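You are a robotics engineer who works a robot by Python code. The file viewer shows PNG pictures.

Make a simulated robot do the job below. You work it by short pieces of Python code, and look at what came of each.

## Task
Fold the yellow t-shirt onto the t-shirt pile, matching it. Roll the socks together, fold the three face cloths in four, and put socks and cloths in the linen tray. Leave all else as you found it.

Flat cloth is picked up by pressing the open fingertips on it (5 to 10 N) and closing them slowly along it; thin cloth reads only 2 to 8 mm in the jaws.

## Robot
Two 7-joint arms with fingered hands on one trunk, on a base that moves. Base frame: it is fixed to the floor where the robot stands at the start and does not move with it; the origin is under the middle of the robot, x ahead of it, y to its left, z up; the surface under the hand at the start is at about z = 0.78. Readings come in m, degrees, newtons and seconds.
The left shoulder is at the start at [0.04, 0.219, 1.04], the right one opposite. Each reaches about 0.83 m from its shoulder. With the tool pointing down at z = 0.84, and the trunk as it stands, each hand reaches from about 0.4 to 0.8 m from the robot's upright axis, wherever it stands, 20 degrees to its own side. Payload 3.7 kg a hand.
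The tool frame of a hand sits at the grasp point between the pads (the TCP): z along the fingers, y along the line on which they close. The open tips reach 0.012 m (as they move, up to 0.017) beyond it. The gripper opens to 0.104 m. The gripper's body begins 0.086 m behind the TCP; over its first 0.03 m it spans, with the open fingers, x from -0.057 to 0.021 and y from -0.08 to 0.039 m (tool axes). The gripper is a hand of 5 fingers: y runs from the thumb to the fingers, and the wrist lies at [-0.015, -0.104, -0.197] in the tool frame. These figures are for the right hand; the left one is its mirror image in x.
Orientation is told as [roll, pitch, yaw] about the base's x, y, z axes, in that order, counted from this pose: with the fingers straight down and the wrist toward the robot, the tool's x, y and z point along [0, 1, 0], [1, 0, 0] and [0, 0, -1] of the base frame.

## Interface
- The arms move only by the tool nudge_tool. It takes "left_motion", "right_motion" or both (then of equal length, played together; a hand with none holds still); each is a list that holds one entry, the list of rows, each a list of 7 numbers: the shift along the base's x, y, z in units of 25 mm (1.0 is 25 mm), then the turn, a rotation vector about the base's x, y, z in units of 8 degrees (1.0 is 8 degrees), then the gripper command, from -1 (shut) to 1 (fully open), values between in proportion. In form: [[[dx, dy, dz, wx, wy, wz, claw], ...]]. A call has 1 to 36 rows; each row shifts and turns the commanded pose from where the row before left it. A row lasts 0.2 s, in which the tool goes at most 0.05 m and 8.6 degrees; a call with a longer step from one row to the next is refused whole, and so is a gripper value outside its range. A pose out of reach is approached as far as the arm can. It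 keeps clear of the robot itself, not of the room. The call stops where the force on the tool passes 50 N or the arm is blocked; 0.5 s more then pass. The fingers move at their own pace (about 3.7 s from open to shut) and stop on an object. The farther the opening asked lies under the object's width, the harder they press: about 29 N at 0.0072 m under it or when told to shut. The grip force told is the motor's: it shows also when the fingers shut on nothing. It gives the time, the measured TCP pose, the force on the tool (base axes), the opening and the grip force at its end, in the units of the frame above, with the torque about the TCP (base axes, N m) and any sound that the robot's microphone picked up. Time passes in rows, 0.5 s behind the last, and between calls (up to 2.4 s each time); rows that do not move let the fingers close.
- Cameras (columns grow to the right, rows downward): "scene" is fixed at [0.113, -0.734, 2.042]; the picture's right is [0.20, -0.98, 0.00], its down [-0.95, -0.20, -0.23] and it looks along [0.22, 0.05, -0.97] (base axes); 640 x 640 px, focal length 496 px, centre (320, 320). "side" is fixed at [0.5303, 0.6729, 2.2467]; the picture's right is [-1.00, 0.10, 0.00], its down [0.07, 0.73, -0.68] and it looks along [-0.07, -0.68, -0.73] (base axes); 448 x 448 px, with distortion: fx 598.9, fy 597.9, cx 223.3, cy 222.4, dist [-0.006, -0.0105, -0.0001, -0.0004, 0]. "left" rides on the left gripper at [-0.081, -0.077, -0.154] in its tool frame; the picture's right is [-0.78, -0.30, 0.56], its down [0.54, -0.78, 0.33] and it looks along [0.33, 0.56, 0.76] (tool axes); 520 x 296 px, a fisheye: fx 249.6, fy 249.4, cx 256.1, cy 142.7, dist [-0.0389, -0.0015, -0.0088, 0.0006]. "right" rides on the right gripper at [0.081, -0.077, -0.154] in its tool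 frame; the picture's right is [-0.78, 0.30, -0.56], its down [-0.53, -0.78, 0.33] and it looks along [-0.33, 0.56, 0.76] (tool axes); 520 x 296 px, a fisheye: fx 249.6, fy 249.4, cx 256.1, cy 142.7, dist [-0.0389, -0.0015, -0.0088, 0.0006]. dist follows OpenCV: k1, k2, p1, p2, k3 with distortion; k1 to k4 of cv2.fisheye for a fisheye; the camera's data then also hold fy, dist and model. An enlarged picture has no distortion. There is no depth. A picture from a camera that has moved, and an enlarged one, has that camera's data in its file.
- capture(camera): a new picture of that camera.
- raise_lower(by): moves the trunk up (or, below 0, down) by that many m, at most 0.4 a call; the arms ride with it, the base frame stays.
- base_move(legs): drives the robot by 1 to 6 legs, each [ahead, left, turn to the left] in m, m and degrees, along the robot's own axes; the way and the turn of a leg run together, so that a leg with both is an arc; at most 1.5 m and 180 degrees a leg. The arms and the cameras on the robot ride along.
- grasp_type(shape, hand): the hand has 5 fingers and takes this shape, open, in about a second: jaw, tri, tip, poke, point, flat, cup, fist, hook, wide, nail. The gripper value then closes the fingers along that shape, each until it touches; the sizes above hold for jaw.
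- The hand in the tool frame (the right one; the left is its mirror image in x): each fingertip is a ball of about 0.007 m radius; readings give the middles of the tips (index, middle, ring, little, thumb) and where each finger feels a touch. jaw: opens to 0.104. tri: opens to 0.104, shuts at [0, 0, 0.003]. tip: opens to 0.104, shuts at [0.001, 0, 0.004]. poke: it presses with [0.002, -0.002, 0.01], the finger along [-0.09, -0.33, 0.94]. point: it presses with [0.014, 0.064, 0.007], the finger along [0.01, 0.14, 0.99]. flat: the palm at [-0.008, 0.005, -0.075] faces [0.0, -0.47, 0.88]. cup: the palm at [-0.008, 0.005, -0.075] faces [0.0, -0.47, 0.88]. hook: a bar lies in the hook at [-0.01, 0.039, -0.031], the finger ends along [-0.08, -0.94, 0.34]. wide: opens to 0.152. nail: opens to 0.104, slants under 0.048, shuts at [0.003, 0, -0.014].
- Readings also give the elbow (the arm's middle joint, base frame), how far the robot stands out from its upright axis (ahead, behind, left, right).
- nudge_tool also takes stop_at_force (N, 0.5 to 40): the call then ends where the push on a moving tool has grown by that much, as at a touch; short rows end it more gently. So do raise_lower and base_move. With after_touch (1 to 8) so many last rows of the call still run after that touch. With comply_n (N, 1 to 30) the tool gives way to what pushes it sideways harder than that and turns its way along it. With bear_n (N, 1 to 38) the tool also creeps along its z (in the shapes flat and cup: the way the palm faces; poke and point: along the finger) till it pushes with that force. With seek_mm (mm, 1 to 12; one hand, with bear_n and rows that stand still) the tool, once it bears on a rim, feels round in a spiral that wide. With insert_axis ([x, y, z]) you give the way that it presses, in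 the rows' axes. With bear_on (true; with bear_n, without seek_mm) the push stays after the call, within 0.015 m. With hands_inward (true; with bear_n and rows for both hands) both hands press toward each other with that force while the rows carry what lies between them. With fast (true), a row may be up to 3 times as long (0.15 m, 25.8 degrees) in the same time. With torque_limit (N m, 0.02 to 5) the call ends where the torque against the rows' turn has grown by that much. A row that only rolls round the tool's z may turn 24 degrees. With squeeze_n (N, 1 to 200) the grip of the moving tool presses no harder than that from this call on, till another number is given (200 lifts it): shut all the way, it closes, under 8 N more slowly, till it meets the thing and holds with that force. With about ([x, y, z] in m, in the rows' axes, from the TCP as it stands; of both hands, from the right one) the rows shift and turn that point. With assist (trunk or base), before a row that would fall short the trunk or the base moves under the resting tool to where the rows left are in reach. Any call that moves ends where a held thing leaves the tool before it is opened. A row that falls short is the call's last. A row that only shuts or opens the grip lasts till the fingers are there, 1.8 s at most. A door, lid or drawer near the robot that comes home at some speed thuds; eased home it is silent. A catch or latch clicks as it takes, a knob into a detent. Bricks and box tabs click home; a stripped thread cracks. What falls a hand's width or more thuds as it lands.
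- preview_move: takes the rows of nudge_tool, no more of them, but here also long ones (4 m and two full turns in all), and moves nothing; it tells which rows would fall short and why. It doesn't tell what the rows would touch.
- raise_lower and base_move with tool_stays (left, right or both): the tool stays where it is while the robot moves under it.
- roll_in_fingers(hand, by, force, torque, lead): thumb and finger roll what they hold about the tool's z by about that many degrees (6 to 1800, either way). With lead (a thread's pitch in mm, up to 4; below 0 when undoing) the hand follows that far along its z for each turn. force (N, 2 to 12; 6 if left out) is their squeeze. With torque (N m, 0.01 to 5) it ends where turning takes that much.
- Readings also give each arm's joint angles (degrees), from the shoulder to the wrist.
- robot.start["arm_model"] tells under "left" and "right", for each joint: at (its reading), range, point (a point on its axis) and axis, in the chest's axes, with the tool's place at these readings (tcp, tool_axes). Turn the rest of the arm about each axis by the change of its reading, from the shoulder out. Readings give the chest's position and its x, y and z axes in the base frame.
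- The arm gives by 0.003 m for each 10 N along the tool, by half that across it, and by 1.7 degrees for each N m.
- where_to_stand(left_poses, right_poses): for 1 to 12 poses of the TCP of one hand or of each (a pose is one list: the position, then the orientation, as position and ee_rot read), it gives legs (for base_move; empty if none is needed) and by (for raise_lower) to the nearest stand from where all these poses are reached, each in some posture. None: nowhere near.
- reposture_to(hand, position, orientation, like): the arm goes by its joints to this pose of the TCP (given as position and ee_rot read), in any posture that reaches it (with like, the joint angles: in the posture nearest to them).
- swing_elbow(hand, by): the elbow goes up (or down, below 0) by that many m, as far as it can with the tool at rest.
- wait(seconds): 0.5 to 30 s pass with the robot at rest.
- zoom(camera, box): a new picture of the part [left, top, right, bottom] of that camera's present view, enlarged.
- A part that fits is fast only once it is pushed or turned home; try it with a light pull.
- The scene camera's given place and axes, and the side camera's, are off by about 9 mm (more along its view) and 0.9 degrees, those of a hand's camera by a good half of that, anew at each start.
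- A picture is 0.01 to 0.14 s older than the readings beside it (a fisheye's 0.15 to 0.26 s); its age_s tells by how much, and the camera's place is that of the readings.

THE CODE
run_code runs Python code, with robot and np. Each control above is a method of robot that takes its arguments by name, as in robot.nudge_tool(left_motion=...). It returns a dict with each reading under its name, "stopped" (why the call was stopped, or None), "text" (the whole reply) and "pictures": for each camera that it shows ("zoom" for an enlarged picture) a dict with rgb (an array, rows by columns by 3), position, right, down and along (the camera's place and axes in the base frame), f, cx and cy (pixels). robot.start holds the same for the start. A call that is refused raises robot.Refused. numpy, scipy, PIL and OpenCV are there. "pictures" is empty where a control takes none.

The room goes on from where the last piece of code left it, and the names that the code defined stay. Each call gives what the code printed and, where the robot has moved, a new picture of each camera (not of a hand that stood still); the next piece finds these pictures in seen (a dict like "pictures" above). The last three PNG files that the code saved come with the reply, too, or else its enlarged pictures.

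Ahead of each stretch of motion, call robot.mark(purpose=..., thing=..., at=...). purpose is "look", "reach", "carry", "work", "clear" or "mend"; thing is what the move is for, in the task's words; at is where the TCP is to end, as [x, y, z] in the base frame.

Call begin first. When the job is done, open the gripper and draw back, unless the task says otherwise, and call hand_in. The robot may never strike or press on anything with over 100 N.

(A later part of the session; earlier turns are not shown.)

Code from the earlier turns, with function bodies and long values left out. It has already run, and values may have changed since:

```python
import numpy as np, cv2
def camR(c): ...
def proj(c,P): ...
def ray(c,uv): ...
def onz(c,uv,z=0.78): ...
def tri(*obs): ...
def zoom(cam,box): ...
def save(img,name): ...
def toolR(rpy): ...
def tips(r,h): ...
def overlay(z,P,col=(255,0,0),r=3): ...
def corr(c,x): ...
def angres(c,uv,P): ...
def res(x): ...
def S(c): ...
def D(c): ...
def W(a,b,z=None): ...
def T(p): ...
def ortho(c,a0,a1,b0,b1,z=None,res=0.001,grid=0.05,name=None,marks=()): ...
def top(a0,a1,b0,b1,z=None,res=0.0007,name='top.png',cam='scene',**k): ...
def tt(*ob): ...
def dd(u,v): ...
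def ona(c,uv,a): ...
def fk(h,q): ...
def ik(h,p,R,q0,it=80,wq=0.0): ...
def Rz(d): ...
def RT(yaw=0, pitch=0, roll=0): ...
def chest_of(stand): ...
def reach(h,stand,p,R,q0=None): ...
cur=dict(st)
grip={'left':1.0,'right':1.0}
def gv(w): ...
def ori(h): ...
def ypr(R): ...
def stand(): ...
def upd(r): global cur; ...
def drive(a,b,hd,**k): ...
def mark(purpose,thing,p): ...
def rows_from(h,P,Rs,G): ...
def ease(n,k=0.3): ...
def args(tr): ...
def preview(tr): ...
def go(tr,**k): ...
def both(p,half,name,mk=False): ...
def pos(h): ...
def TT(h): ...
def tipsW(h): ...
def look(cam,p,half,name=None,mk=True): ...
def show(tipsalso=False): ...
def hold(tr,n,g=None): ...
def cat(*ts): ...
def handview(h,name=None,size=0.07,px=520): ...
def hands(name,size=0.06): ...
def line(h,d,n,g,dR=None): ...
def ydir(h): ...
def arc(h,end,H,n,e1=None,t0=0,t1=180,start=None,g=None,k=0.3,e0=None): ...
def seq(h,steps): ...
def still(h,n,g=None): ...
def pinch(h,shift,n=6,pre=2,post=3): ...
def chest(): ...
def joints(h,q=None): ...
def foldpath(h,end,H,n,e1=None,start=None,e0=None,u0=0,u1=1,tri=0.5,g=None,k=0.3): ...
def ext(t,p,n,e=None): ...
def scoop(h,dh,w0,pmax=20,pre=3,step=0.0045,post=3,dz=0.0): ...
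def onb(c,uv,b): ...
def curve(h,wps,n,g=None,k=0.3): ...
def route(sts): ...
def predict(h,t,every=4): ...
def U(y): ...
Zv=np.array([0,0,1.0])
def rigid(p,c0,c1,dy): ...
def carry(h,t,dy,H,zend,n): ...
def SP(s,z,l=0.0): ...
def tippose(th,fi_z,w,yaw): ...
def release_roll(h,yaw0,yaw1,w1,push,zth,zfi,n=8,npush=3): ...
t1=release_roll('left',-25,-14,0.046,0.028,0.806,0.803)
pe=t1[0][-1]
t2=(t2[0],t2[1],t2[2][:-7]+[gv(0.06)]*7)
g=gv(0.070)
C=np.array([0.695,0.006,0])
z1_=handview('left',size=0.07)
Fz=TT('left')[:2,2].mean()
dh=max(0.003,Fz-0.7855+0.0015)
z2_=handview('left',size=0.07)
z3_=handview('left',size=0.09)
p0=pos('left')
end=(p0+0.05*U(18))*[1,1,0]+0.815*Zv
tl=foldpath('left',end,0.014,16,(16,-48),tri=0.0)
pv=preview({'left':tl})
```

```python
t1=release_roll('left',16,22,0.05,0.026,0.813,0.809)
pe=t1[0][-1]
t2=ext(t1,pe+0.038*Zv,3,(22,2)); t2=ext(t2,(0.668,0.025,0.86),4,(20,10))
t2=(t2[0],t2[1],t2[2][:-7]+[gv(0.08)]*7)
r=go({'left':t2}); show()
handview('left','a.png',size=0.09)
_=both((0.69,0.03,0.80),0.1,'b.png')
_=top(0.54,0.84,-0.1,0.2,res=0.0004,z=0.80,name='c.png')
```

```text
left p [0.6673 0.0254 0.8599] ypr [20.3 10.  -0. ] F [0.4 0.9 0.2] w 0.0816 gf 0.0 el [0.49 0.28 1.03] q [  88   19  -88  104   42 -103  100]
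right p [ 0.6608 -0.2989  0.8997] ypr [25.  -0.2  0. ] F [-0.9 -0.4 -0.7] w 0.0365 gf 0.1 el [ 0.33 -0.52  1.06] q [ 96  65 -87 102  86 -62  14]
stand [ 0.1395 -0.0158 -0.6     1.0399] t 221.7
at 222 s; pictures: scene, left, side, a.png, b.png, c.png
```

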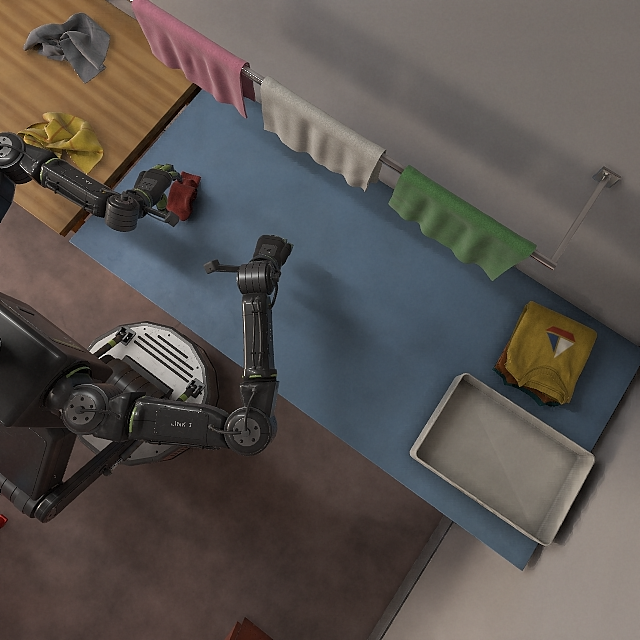

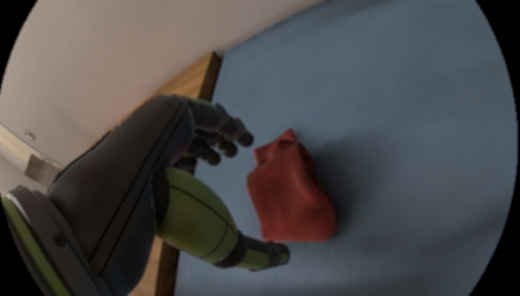

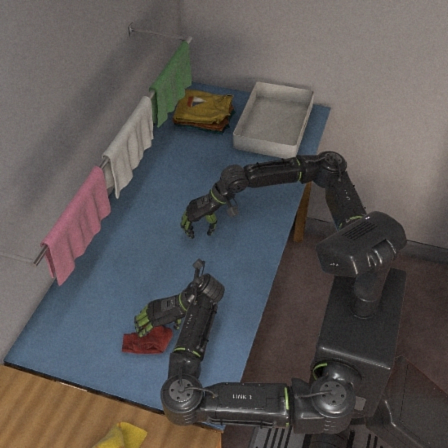

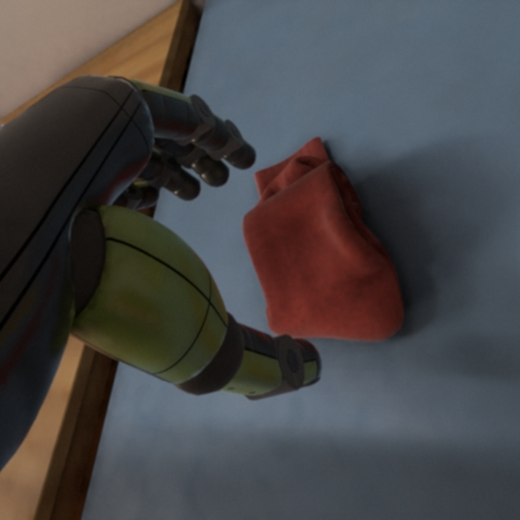

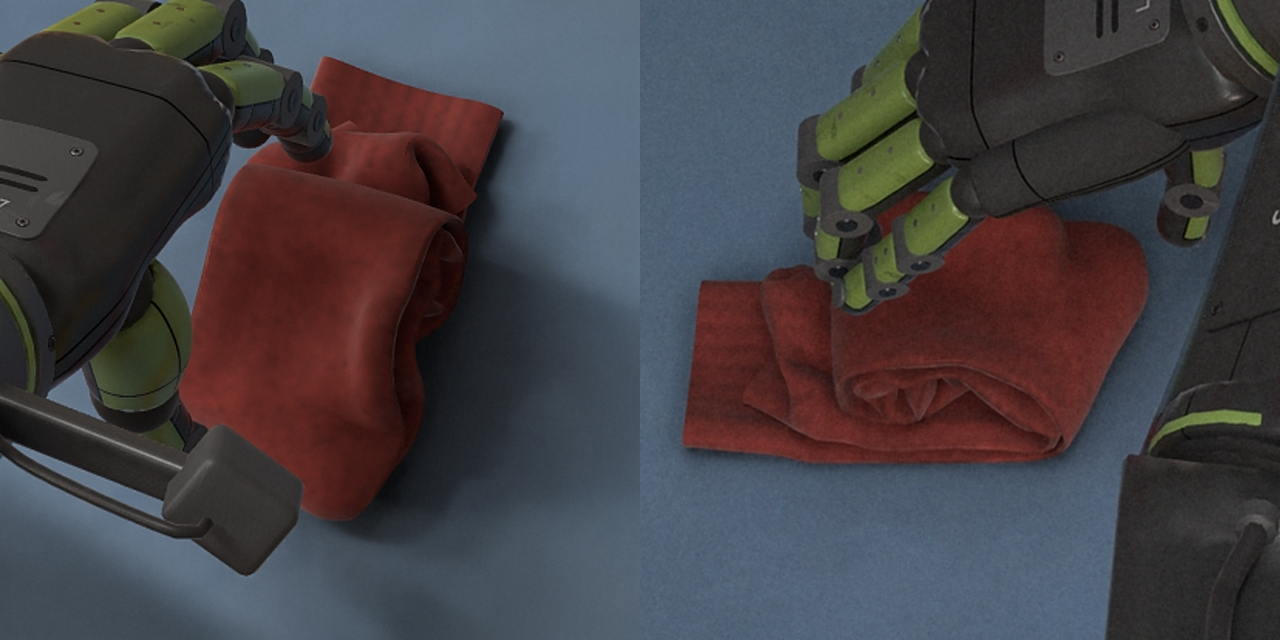

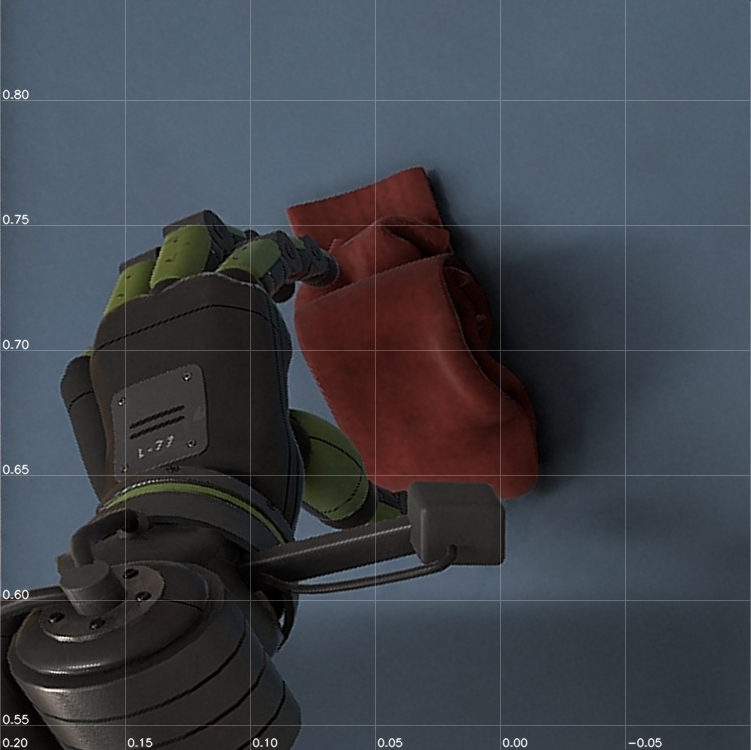

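```python
g=gv(0.052)
C=np.array([0.704,0.037,0])
mark('work','socks',(0.71,0.04,0.812))
r=go({'left':curve('left',[(C+0.845*Zv,(18,5)),(C+0.801*Zv,(18,2))],8,g=g)}); show()
z1_=handview('left',size=0.07)
tl=seq('left',[(7,C+0.002*U(18)+0.801*Zv,(18,18),-1),(3,C+0.002*U(18)+0.801*Zv,None,-1)])
r=go({'left':tl},squeeze_n=12); show()
z2_=handview('left',size=0.07)
end=C+0.002*U(18)+0.814*Zv
tl=foldpath('left',end,0.004,13,(18,-50),tri=0.0)
pv=preview({'left':tl})
if 'every row is in reach' in pv['text']:
    r=go({'left':tl}); show(); print(TT('left'))
z3_=handview('left',size=0.07)
save(np.hstack([z1_['rgb'],z2_['rgb'],z3_['rgb']]),'a.png')
_=both((0.70,0.035,0.80),0.1,'b.png')
```

```text
left p [0.7045 0.0367 0.8009] ypr [17.6  2.1  0.1] F [0.3 0.3 0.7] w 0.0528 gf 0.1 el [0.49 0.29 1.  ] q [ 83  20 -89  93  44 -90  91]
right p [ 0.6607 -0.2987  0.8998] ypr [25.1 -0.2  0. ] F [-1.1 -0.  -0.4] w 0.0365 gf 0.1 el [ 0.33 -0.52  1.06] q [ 96  65 -87 103  86 -62  14]
stand [ 0.1395 -0.0158 -0.6     1.0413] t 223.7
left p [0.7056 0.0371 0.8023] ypr [18.  17.9 -0.1] F [-0.7  0.6  3.7] w 0.0 gf 12.6 el [0.49 0.29 1.  ] q [ 82  19 -96 100  27 -94 102]
right p [ 0.6607 -0.2987  0.8998] ypr [25.1 -0.2  0. ] F [-0.8 -0.  -0.5] w 0.0365 gf 0.1 el [ 0.33 -0.52  1.06] q [ 96  65 -88 102  86 -61  14]
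stand [ 0.1395 -0.0158 -0.6     1.0422] t 226.2
every row is in reach
left fingertips at the last pose, as now bent (base frame): [[0.659, -0.254, 0.806], [0.661, -0.236, 0.806], [0.663, -0.219, 0.811], [0.674, -0.206, 0.82], [0.647, -0.246, 0.822]]
left p [0.7065 0.0375 0.8127] ypr [ 18.8 -49.7   0.7] F [-0.6 -0.8 -1.2] w 0.0 gf 12.0 el [0.5  0.17 1.02] q [  85   -2  -74   20   81 -101   41]
right p [ 0.6609 -0.2987  0.8998] ypr [25.1 -0.2  0. ] F [-1.  -0.3 -0.3] w 0.0365 gf 0.2 el [ 0.33 -0.52  1.06] q [ 96  65 -87 103  86 -62  14]
stand [ 0.1395 -0.0158 -0.6     1.0419] t 229.6
[[0.7077 0.0302 0.8064]
 [0.7017 0.0482 0.8062]
 [0.6972 0.0644 0.8137]
 [0.7024 0.0801 0.8201]
 [0.6935 0.0329 0.8223]]
at 230 s; pictures: scene, left, side, a.png, b.png
```

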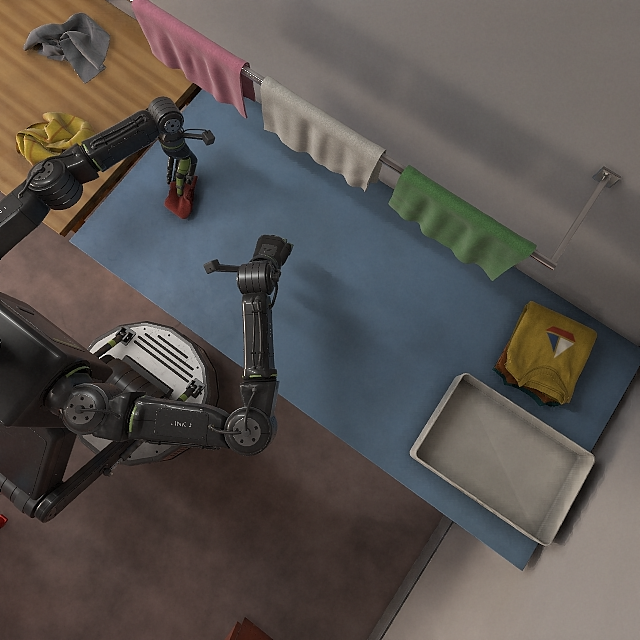

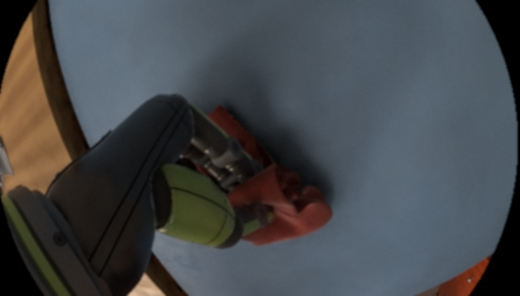

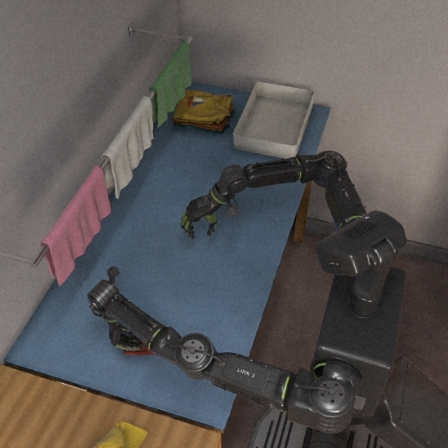

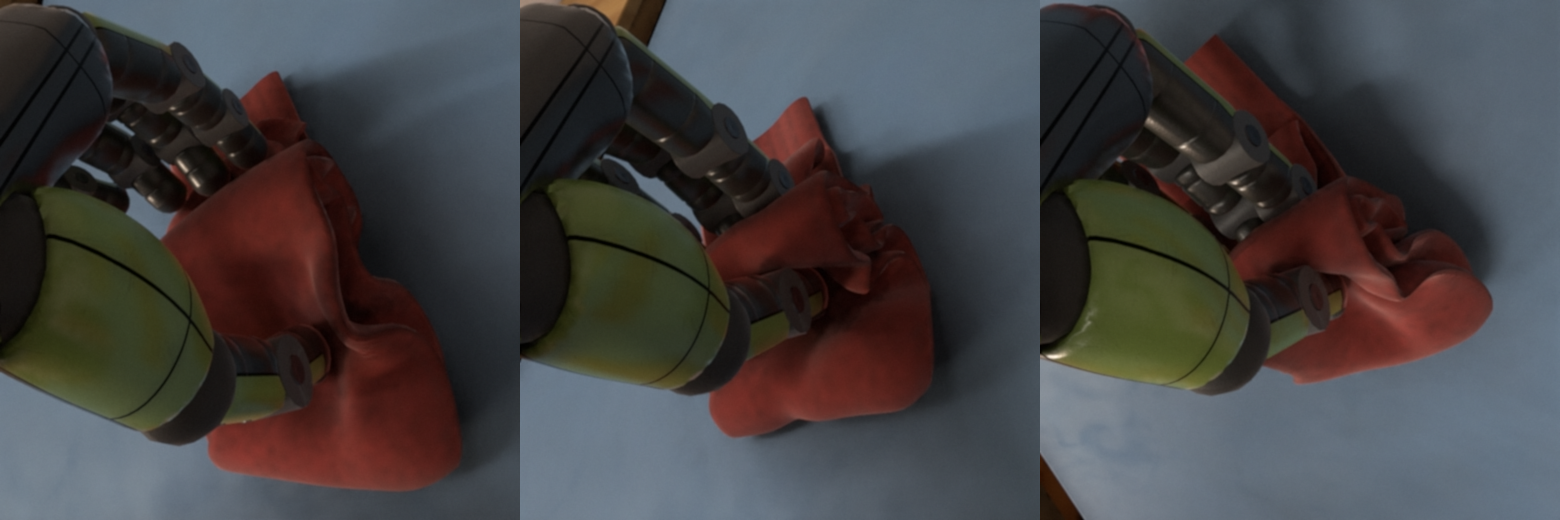

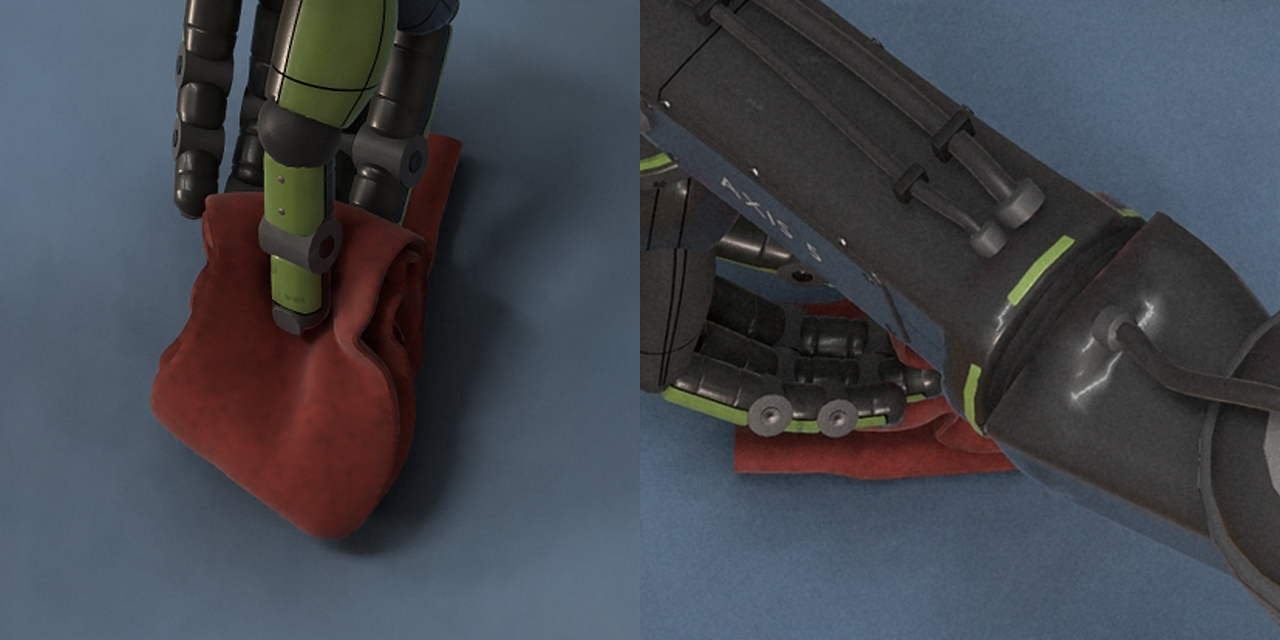

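```python
p0=pos('left')
r=go({'left':curve('left',[(p0-0.03*U(18)+0.002*Zv,(18,-52))],5)})
t1=release_roll('left',18,18,0.045,0.018,0.815,0.807)
pe=t1[0][-1]
t2=ext(t1,pe+0.042*Zv,3,(18,2)); t2=ext(t2,(0.665,0.025,0.862),4,(16,8))
t2=(t2[0],t2[1],t2[2][:-7]+[gv(0.085)]*7)
r=go({'left':t2}); show()
handview('left','a.png',size=0.09)
_=both((0.69,0.03,0.80),0.1,'b.png')
_=top(0.54,0.84,-0.1,0.2,res=0.0004,z=0.80,name='c.png')
```

```text
left p [0.665  0.0242 0.8622] ypr [16.1  7.9 -0.5] F [0.1 0.4 0. ] w 0.0845 gf 0.1 el [0.49 0.29 1.03] q [ 88  21 -87 106  44 -99  97]
right p [ 0.6608 -0.2987  0.8997] ypr [25.1 -0.2  0. ] F [-0.9 -0.2 -0.4] w 0.0365 gf 0.0 el [ 0.33 -0.52  1.06] q [ 96  65 -87 103  86 -62  14]
stand [ 0.1395 -0.0158 -0.6     1.0414] t 238.5
at 239 s; pictures: scene, left, side, a.png, b.png, c.png
```

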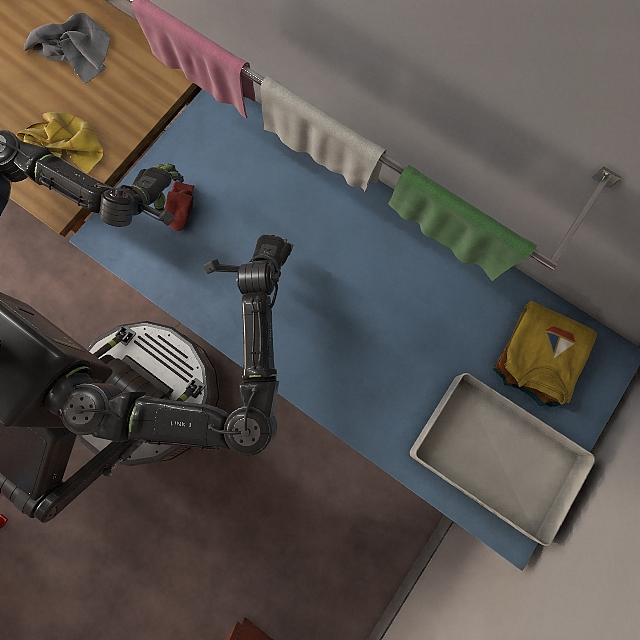

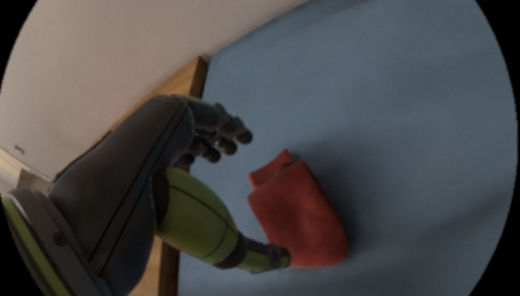

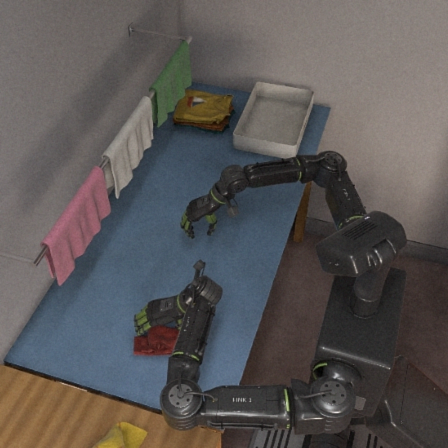

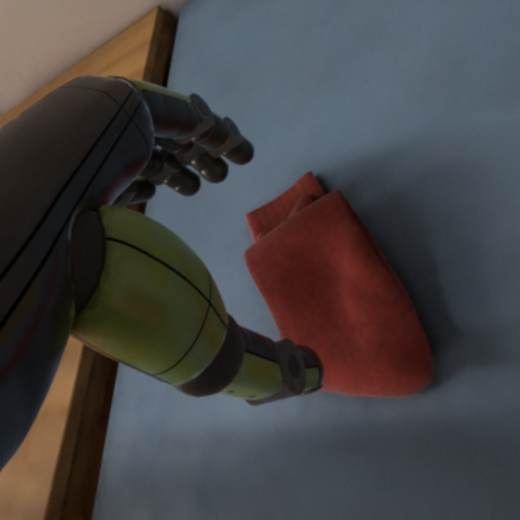

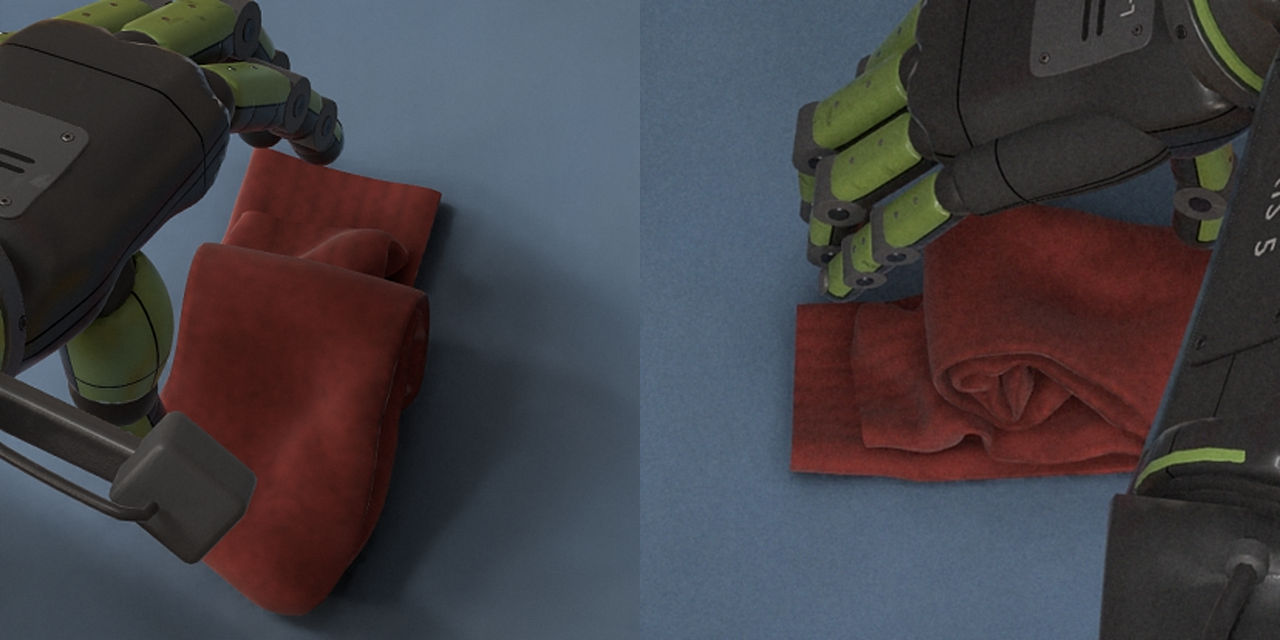

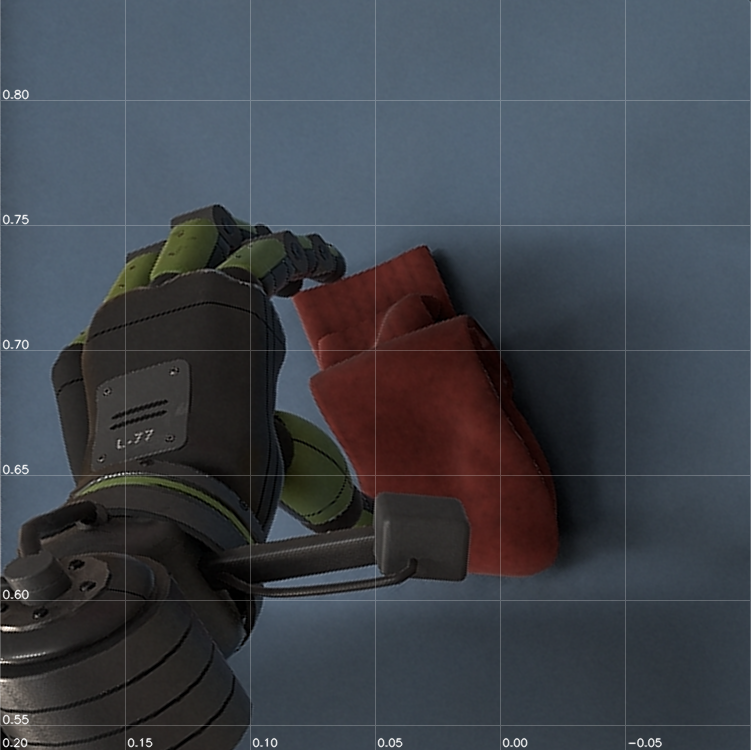

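```python
g=1.0
C=np.array([0.653,0.026,0])
mark('work','socks',(0.66,0.03,0.82))
r=go({'left':curve('left',[(C+0.84*Zv,(19,5)),(C+0.799*Zv,(19,3))],8,g=g)})
r=go({'left':still('left',6)},bear_n=5); show(); print(TT('left'))
z1_=handview('left',size=0.08)
Fz=TT('left')[:2,2].mean(); dh=max(0.004,Fz-0.7855+0.0015); print(dh)
def scoop2(h,dh,w0,w1,pmax=25,pre=2,step=0.0052,post=2,rise=0.0):
    e=ypr(ori(h)); F=pos(h)+ori(h)@np.array([0,w0/2+0.007,0.004]); P=[];Rs=[];G=[]
    n=int(np.ceil((w0-w1)/step)); ws=[w0]*pre+list(np.linspace(w0,w1,n+1)[1:])+[w1]*post
    for i,w in enumerate(ws):
        up=rise*((w0-w)/(w0-w1))**2
        pt=min(pmax,np.degrees(np.arcsin(min(1,(dh+up)/(w+0.014))))); R=RT(e[0],pt,0)
        P.append(F+up*Zv-R@np.array([0,w/2+0.007,0.004])); Rs.append(R); G.append(grip[h] if i<pre else gv(w))
    return np.array(P),Rs,G
r=go({'left':scoop2('left',dh,0.104,0.016,rise=0.006)},bear_n=5,squeeze_n=12); show()
z2_=handview('left',size=0.08)
save(np.hstack([z1_['rgb'],z2_['rgb']]),'a.png')
_=both((0.68,0.03,0.80),0.1,'b.png')
```

```text
left p [0.6544 0.0262 0.7892] ypr [18.7  3.2 -0.1] F [0.1 0.7 4.6] w 0.099 gf 0.1 el [0.48 0.29 0.99] q [ 81  20 -91 103  41 -96 101]
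right p [ 0.6605 -0.2988  0.9   ] ypr [25.1 -0.1 -0. ] F [-0.7 -0.5 -0.4] w 0.0365 gf 0.0 el [ 0.33 -0.52  1.06] q [ 96  65 -88 103  86 -61  14]
stand [ 0.1395 -0.0158 -0.6     1.0421] t 241.8
left_touch: [-, -, -, -, [0.0004, -0.0598, 0.008]]
[[0.7131 0.0391 0.7893]
 [0.7079 0.0556 0.7884]
 [0.7011 0.0707 0.7926]
 [0.6935 0.0847 0.8115]
 [0.5972 0.007  0.785 ]]
0.00488745934035145
left p [0.6951 0.0399 0.791 ] ypr [18.7 21.3  0.2] F [-1.3 -0.   5.5] w 0.0216 gf 11.9 el [0.48 0.28 0.99] q [ 80  19 -98 102  22 -97 105]
right p [ 0.6606 -0.2989  0.8999] ypr [25.  -0.1  0. ] F [-0.7 -0.1 -0.4] w 0.0365 gf 0.0 el [ 0.33 -0.52  1.06] q [ 96  65 -88 102  86 -61  14]
stand [ 0.1395 -0.0158 -0.6     1.0422] t 246.5
left_touch: [-, -, -, -, [-0.0042, -0.0101, 0.0098]]
at 247 s; pictures: scene, left, side, a.png, b.png
```

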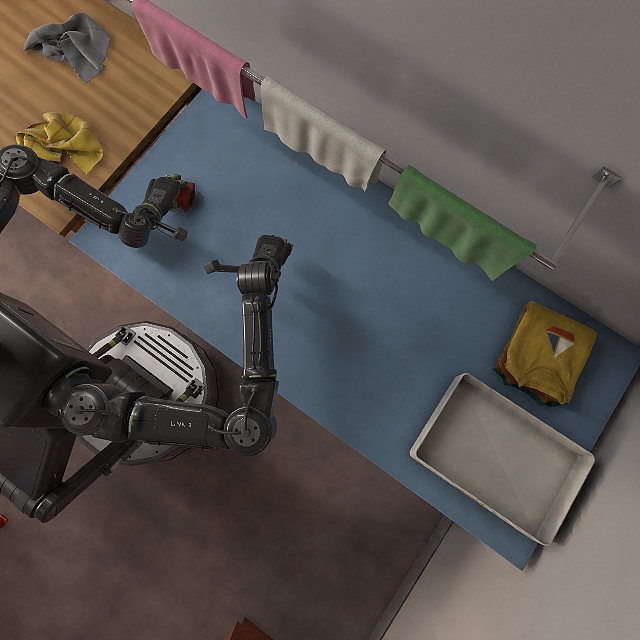

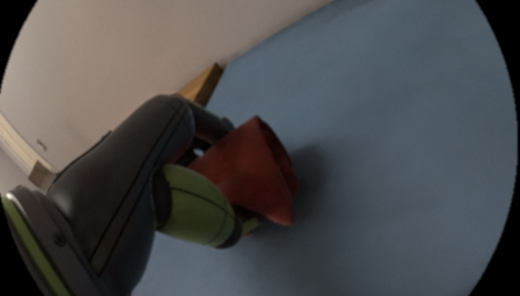

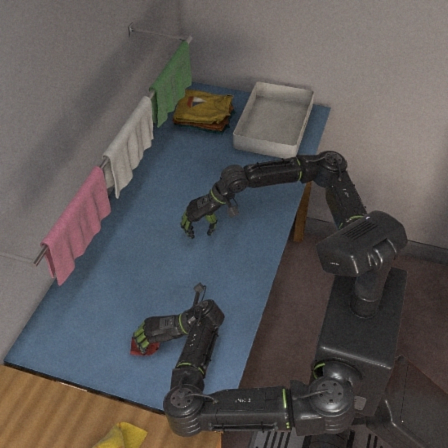

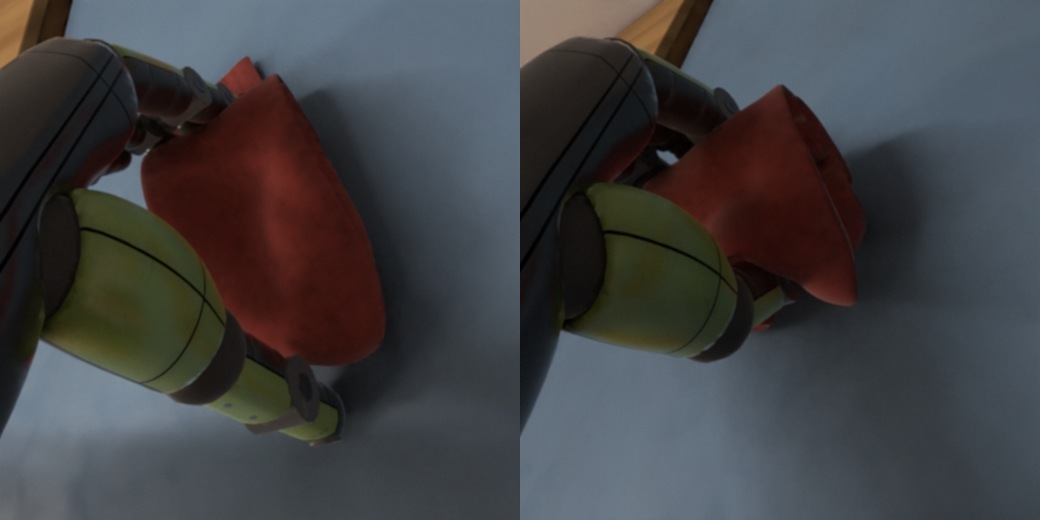

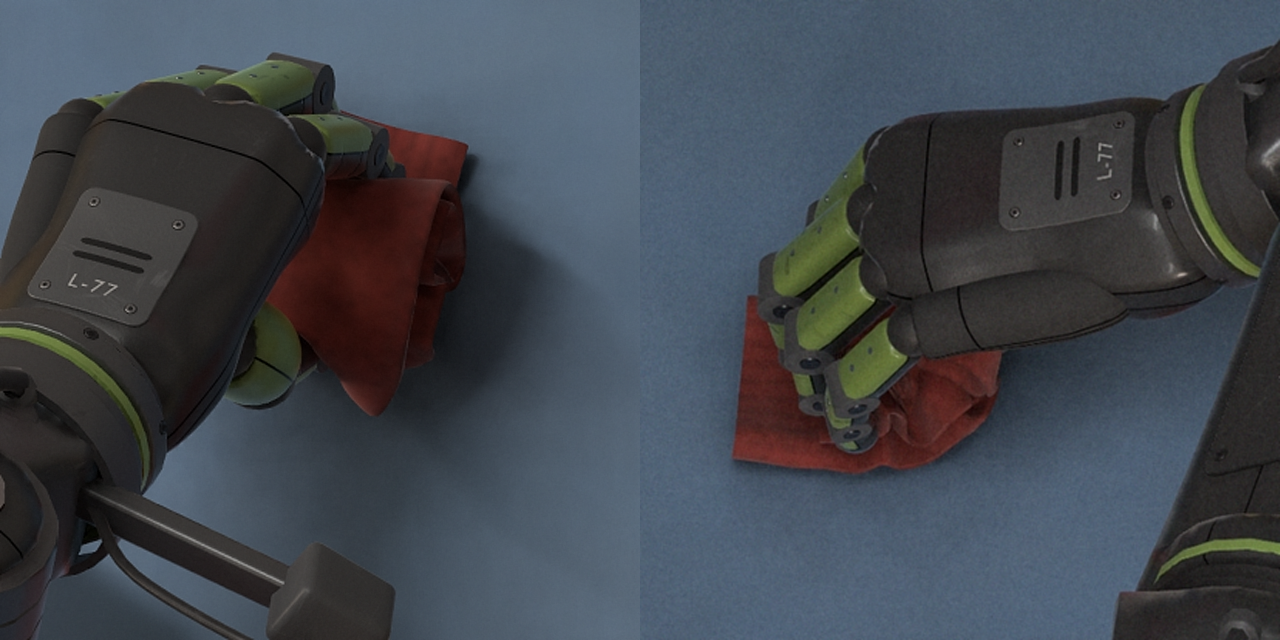

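```python
p0=pos('left'); u=U(19)
tl=curve('left',[(p0-0.03*u+0.014*Zv,(19,8)),(p0-0.032*u+0.028*Zv,(19,-22)),((p0-0.012*u)*[1,1,0]+0.817*Zv,(19,-52))],16)
pv=preview({'left':tl})
if 'every row is in reach' in pv['text']:
    r=go({'left':tl}); show(); print(TT('left'))
z3_=handview('left',size=0.08,name='a.png')
_=both((0.69,0.035,0.80),0.1,'b.png')
```

```text
every row is in reach
left fingertips at the last pose, as now bent (base frame): [[0.648, -0.245, 0.798], [0.651, -0.228, 0.798], [0.652, -0.212, 0.803], [0.663, -0.197, 0.81], [0.636, -0.239, 0.821]]
left p [0.6848 0.0372 0.8146] ypr [ 19.2 -52.1   0.2] F [-0.8 -0.9 -1.2] w 0.0158 gf 4.0 el [0.5  0.21 1.01] q [  82    5  -72   36   83 -104   51]
right p [ 0.6607 -0.2988  0.8998] ypr [25.  -0.2  0. ] F [-0.9 -0.3 -0.5] w 0.0365 gf 0.0 el [ 0.33 -0.52  1.06] q [ 96  65 -87 103  86 -62  14]
stand [ 0.1395 -0.0158 -0.6     1.0412] t 250.5
[[0.6922 0.0332 0.7999]
 [0.6893 0.0505 0.7987]
 [0.6822 0.0646 0.8044]
 [0.6881 0.0837 0.8105]
 [0.678  0.0341 0.8209]]
at 250 s; pictures: scene, left, side, a.png, b.png
```

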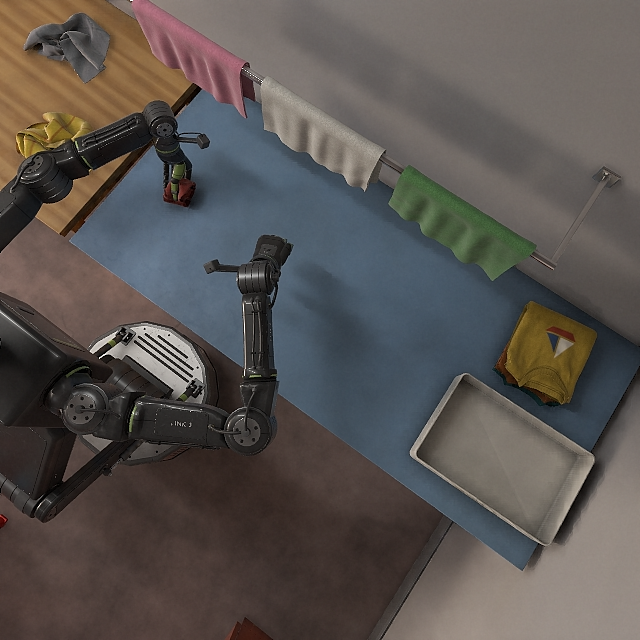

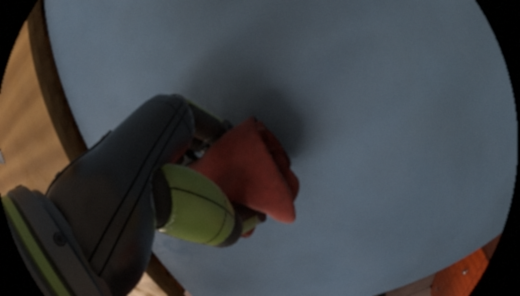

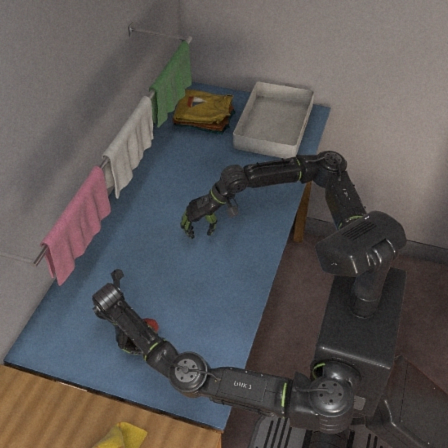

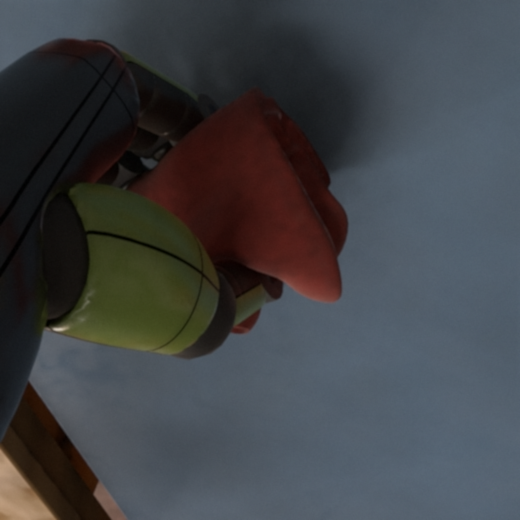

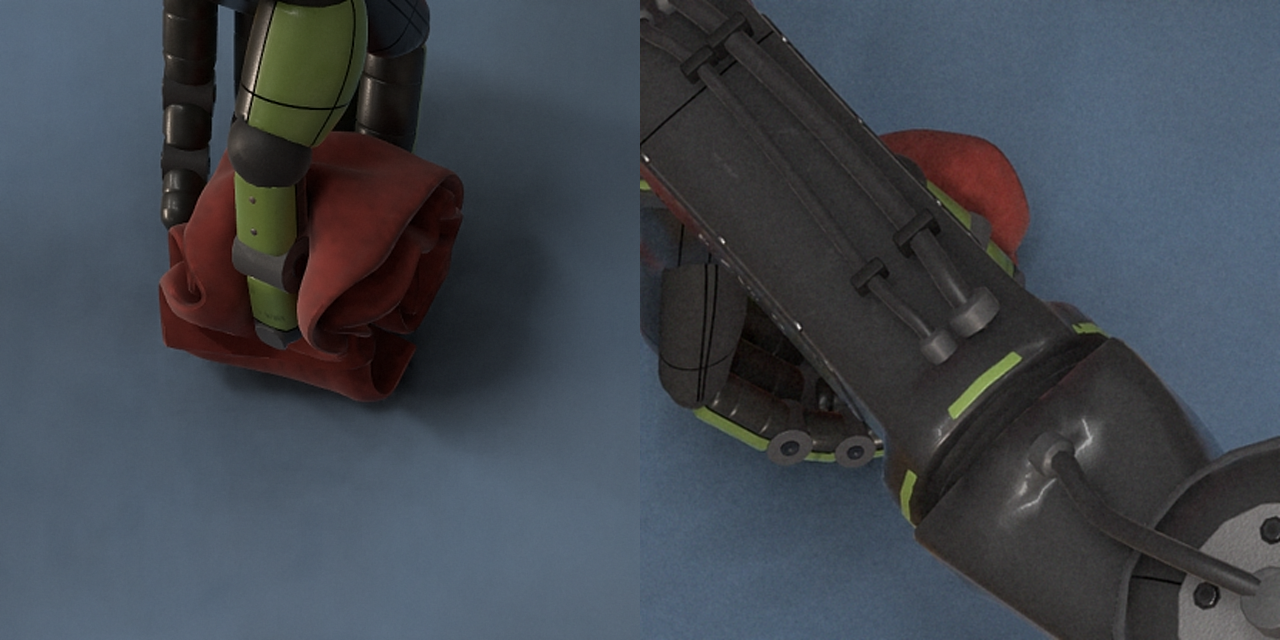

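```python
t1=release_roll('left',19,19,0.066,0.02,0.819,0.802,n=10,npush=2)
pe=t1[0][-1]
t2=ext(t1,pe+0.05*Zv,4,(18,0)); t2=ext(t2,(0.70,0.06,0.885),4,(5,5))
t2=(t2[0],t2[1],t2[2][:-8]+[gv(0.09)]*8)
pv=preview({'left':t2})
r=go({'left':t2}); show()
handview('left','a.png',size=0.11)
_=both((0.70,0.035,0.80),0.1,'b.png')
_=top(0.56,0.84,-0.1,0.2,res=0.0004,z=0.805,name='c.png')
```

```text
every row is in reach
left fingertips at the last pose, as now bent (base frame): [[0.676, -0.234, 0.883], [0.683, -0.218, 0.884], [0.685, -0.202, 0.885], [0.689, -0.187, 0.899], [0.654, -0.221, 0.882]]
left p [0.7001 0.0609 0.8856] ypr [5.  5.3 0.1] F [-0.2 -0.1  0. ] w 0.0906 gf 0.1 el [0.47 0.34 1.04] q [ 89  29 -83 102  49 -87  77]
right p [ 0.6608 -0.2987  0.8998] ypr [25.1 -0.2  0. ] F [-0.7 -0.3 -0.2] w 0.0365 gf 0.0 el [ 0.33 -0.52  1.06] q [ 96  65 -87 102  86 -61  14]
stand [ 0.1395 -0.0158 -0.6     1.042 ] t 255.0
at 255 s; pictures: scene, left, side, a.png, b.png, c.png
```

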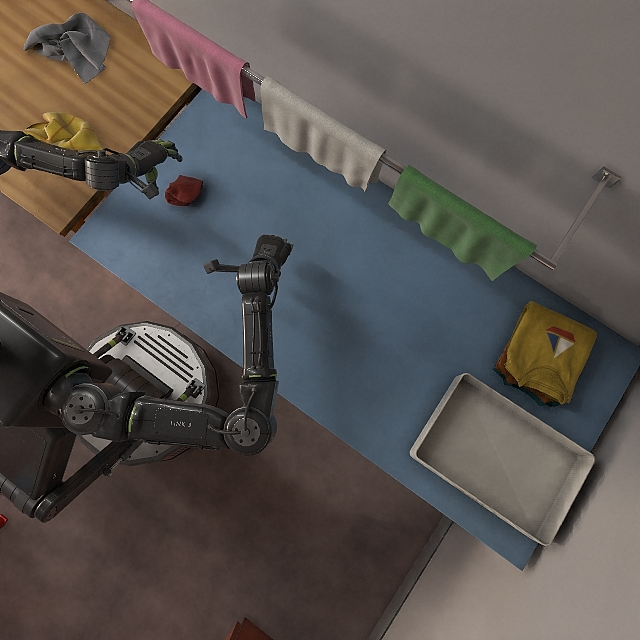

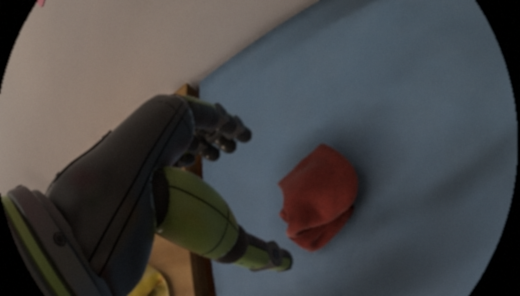

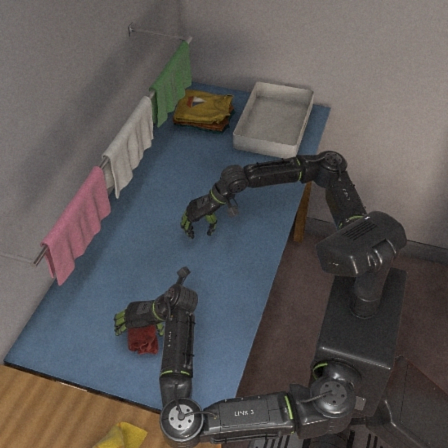

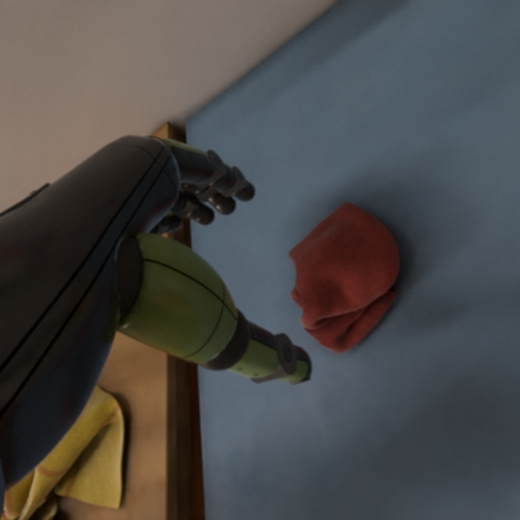

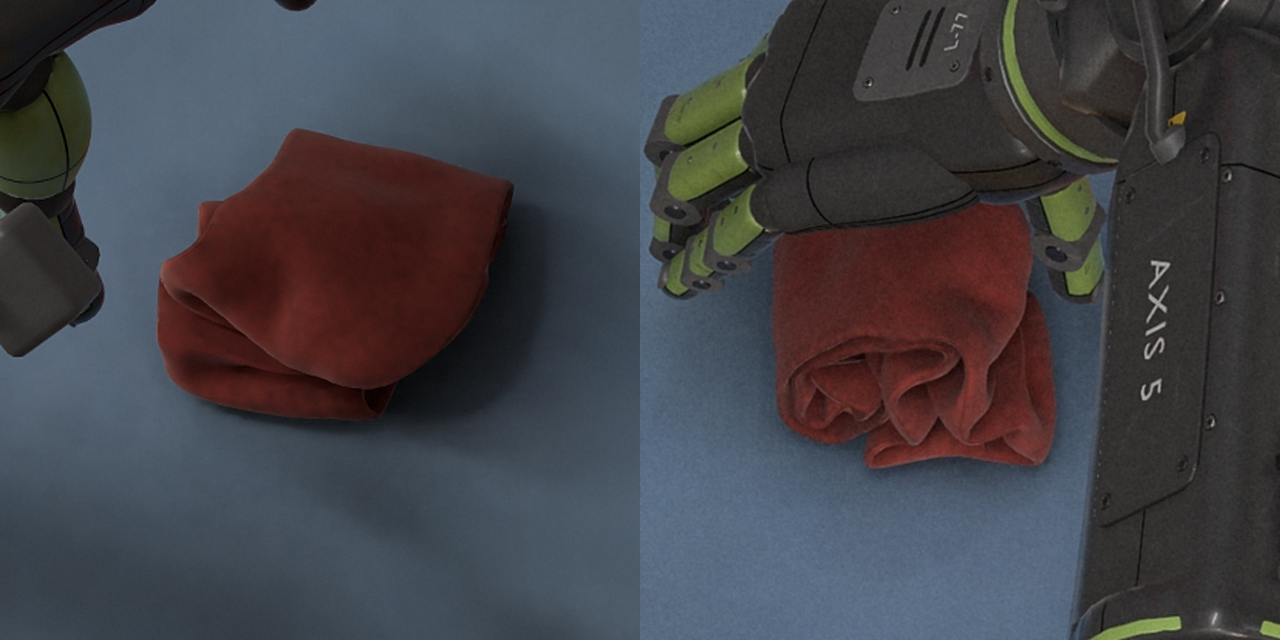

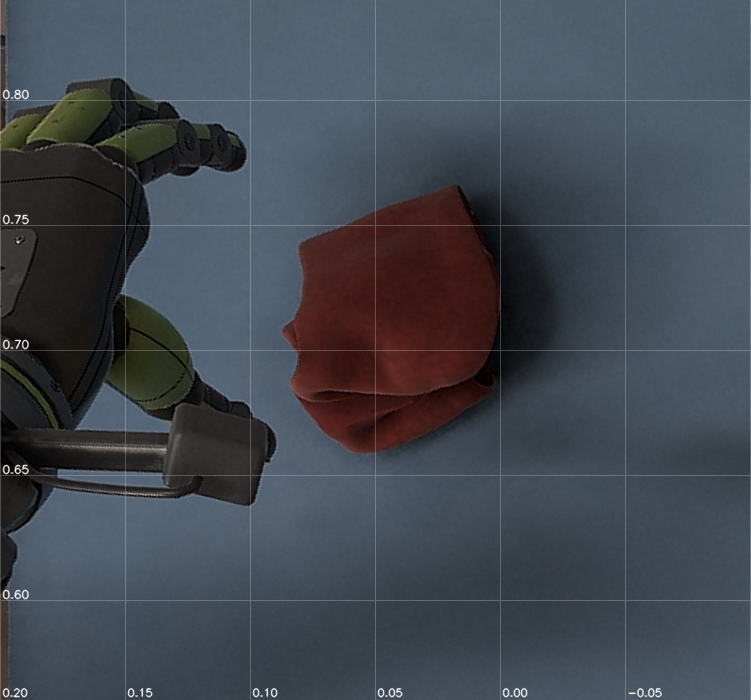

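```python
zs_,_i=look('side',(0.70,0.035,0.80),0.1,mk=False)
for uv in[(830,400),(782,400),(880,400),(868,460),(1040,460),(915,400)]: print(uv,onb(zs_,((uv[0]-640)*.7,uv[1]*.7),0.08))
C=np.array([0.730,0.040,0])
mark('mend','socks',(0.62,0.02,0.81))
r=go({'left':curve('left',[(C+0.85*Zv,(17,0)),(C+0.80*Zv,(19,-8))],9,g=gv(0.046))}); show()
z1_=handview('left',size=0.08)
tl=seq('left',[(6,C+0.005*U(19)+0.801*Zv,(19,0),gv(0.012)),(3,C+0.005*U(19)+0.801*Zv,None,gv(0.008))])
r=go({'left':tl},squeeze_n=12); show()
z2_=handview('left',size=0.08)
r=go({'left':curve('left',[((0.735,0.04,0.87),(12,8)),((0.74,0.045,0.99),(0,20))],12)}); show()
z3_=handview('left',size=0.13)
save(np.hstack([z1_['rgb'],z2_['rgb'],z3_['rgb']]),'a.png')
_=both((0.73,0.04,0.90),0.14,'b.png')
```

```text
(830, 400) [0.7225 0.08   0.8175]
(782, 400) [0.7393 0.08   0.809 ]
(880, 400) [0.7053 0.08   0.8263]
(868, 460) [0.7137 0.08   0.7876]
(1040, 460) [0.6547 0.08   0.8183]
(915, 400) [0.6933 0.08   0.8324]
left p [0.7295 0.0395 0.801 ] ypr [18.8 -8.3 -0.1] F [0.2 0.4 1.8] w 0.0466 gf 0.0 el [0.49 0.28 1.  ] q [ 83  17 -84  78  54 -87  80]
right p [ 0.6606 -0.2988  0.8999] ypr [25.1 -0.1 -0. ] F [-0.8 -0.4 -0.5] w 0.0365 gf 0.1 el [ 0.33 -0.52  1.06] q [ 97  65 -87 102  86 -62  14]
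stand [ 0.1395 -0.0158 -0.6     1.037 ] t 257.2
left p [0.7346 0.0412 0.8011] ypr [18.9 -0.1 -0.2] F [-0.5 -0.   3.3] w 0.0145 gf 12.3 el [0.49 0.28 1.  ] q [ 83  18 -87  84  46 -87  86]
right p [ 0.6606 -0.2988  0.8999] ypr [25.1 -0.2  0. ] F [-0.5 -0.1 -0.6] w 0.0365 gf 0.1 el [ 0.33 -0.52  1.06] q [ 97  65 -87 102  86 -62  14]
stand [ 0.1395 -0.0158 -0.6     1.037 ] t 259.5
left p [0.7403 0.0455 0.9892] ypr [ 0.3 20.2  0.1] F [-0.1  0.5  0.3] w 0.0088 gf 6.9 el [0.47 0.33 1.08] q [ 98  28 -82  99  45 -83  72]
right p [ 0.6608 -0.2988  0.8998] ypr [25.1 -0.1 -0. ] F [-0.4  0.  -0.3] w 0.0365 gf 0.1 el [ 0.33 -0.52  1.06] q [ 97  65 -87 102  87 -62  14]
stand [ 0.1395 -0.0158 -0.6     1.0359] t 262.4
at 263 s; pictures: scene, left, side, a.png, b.png
```

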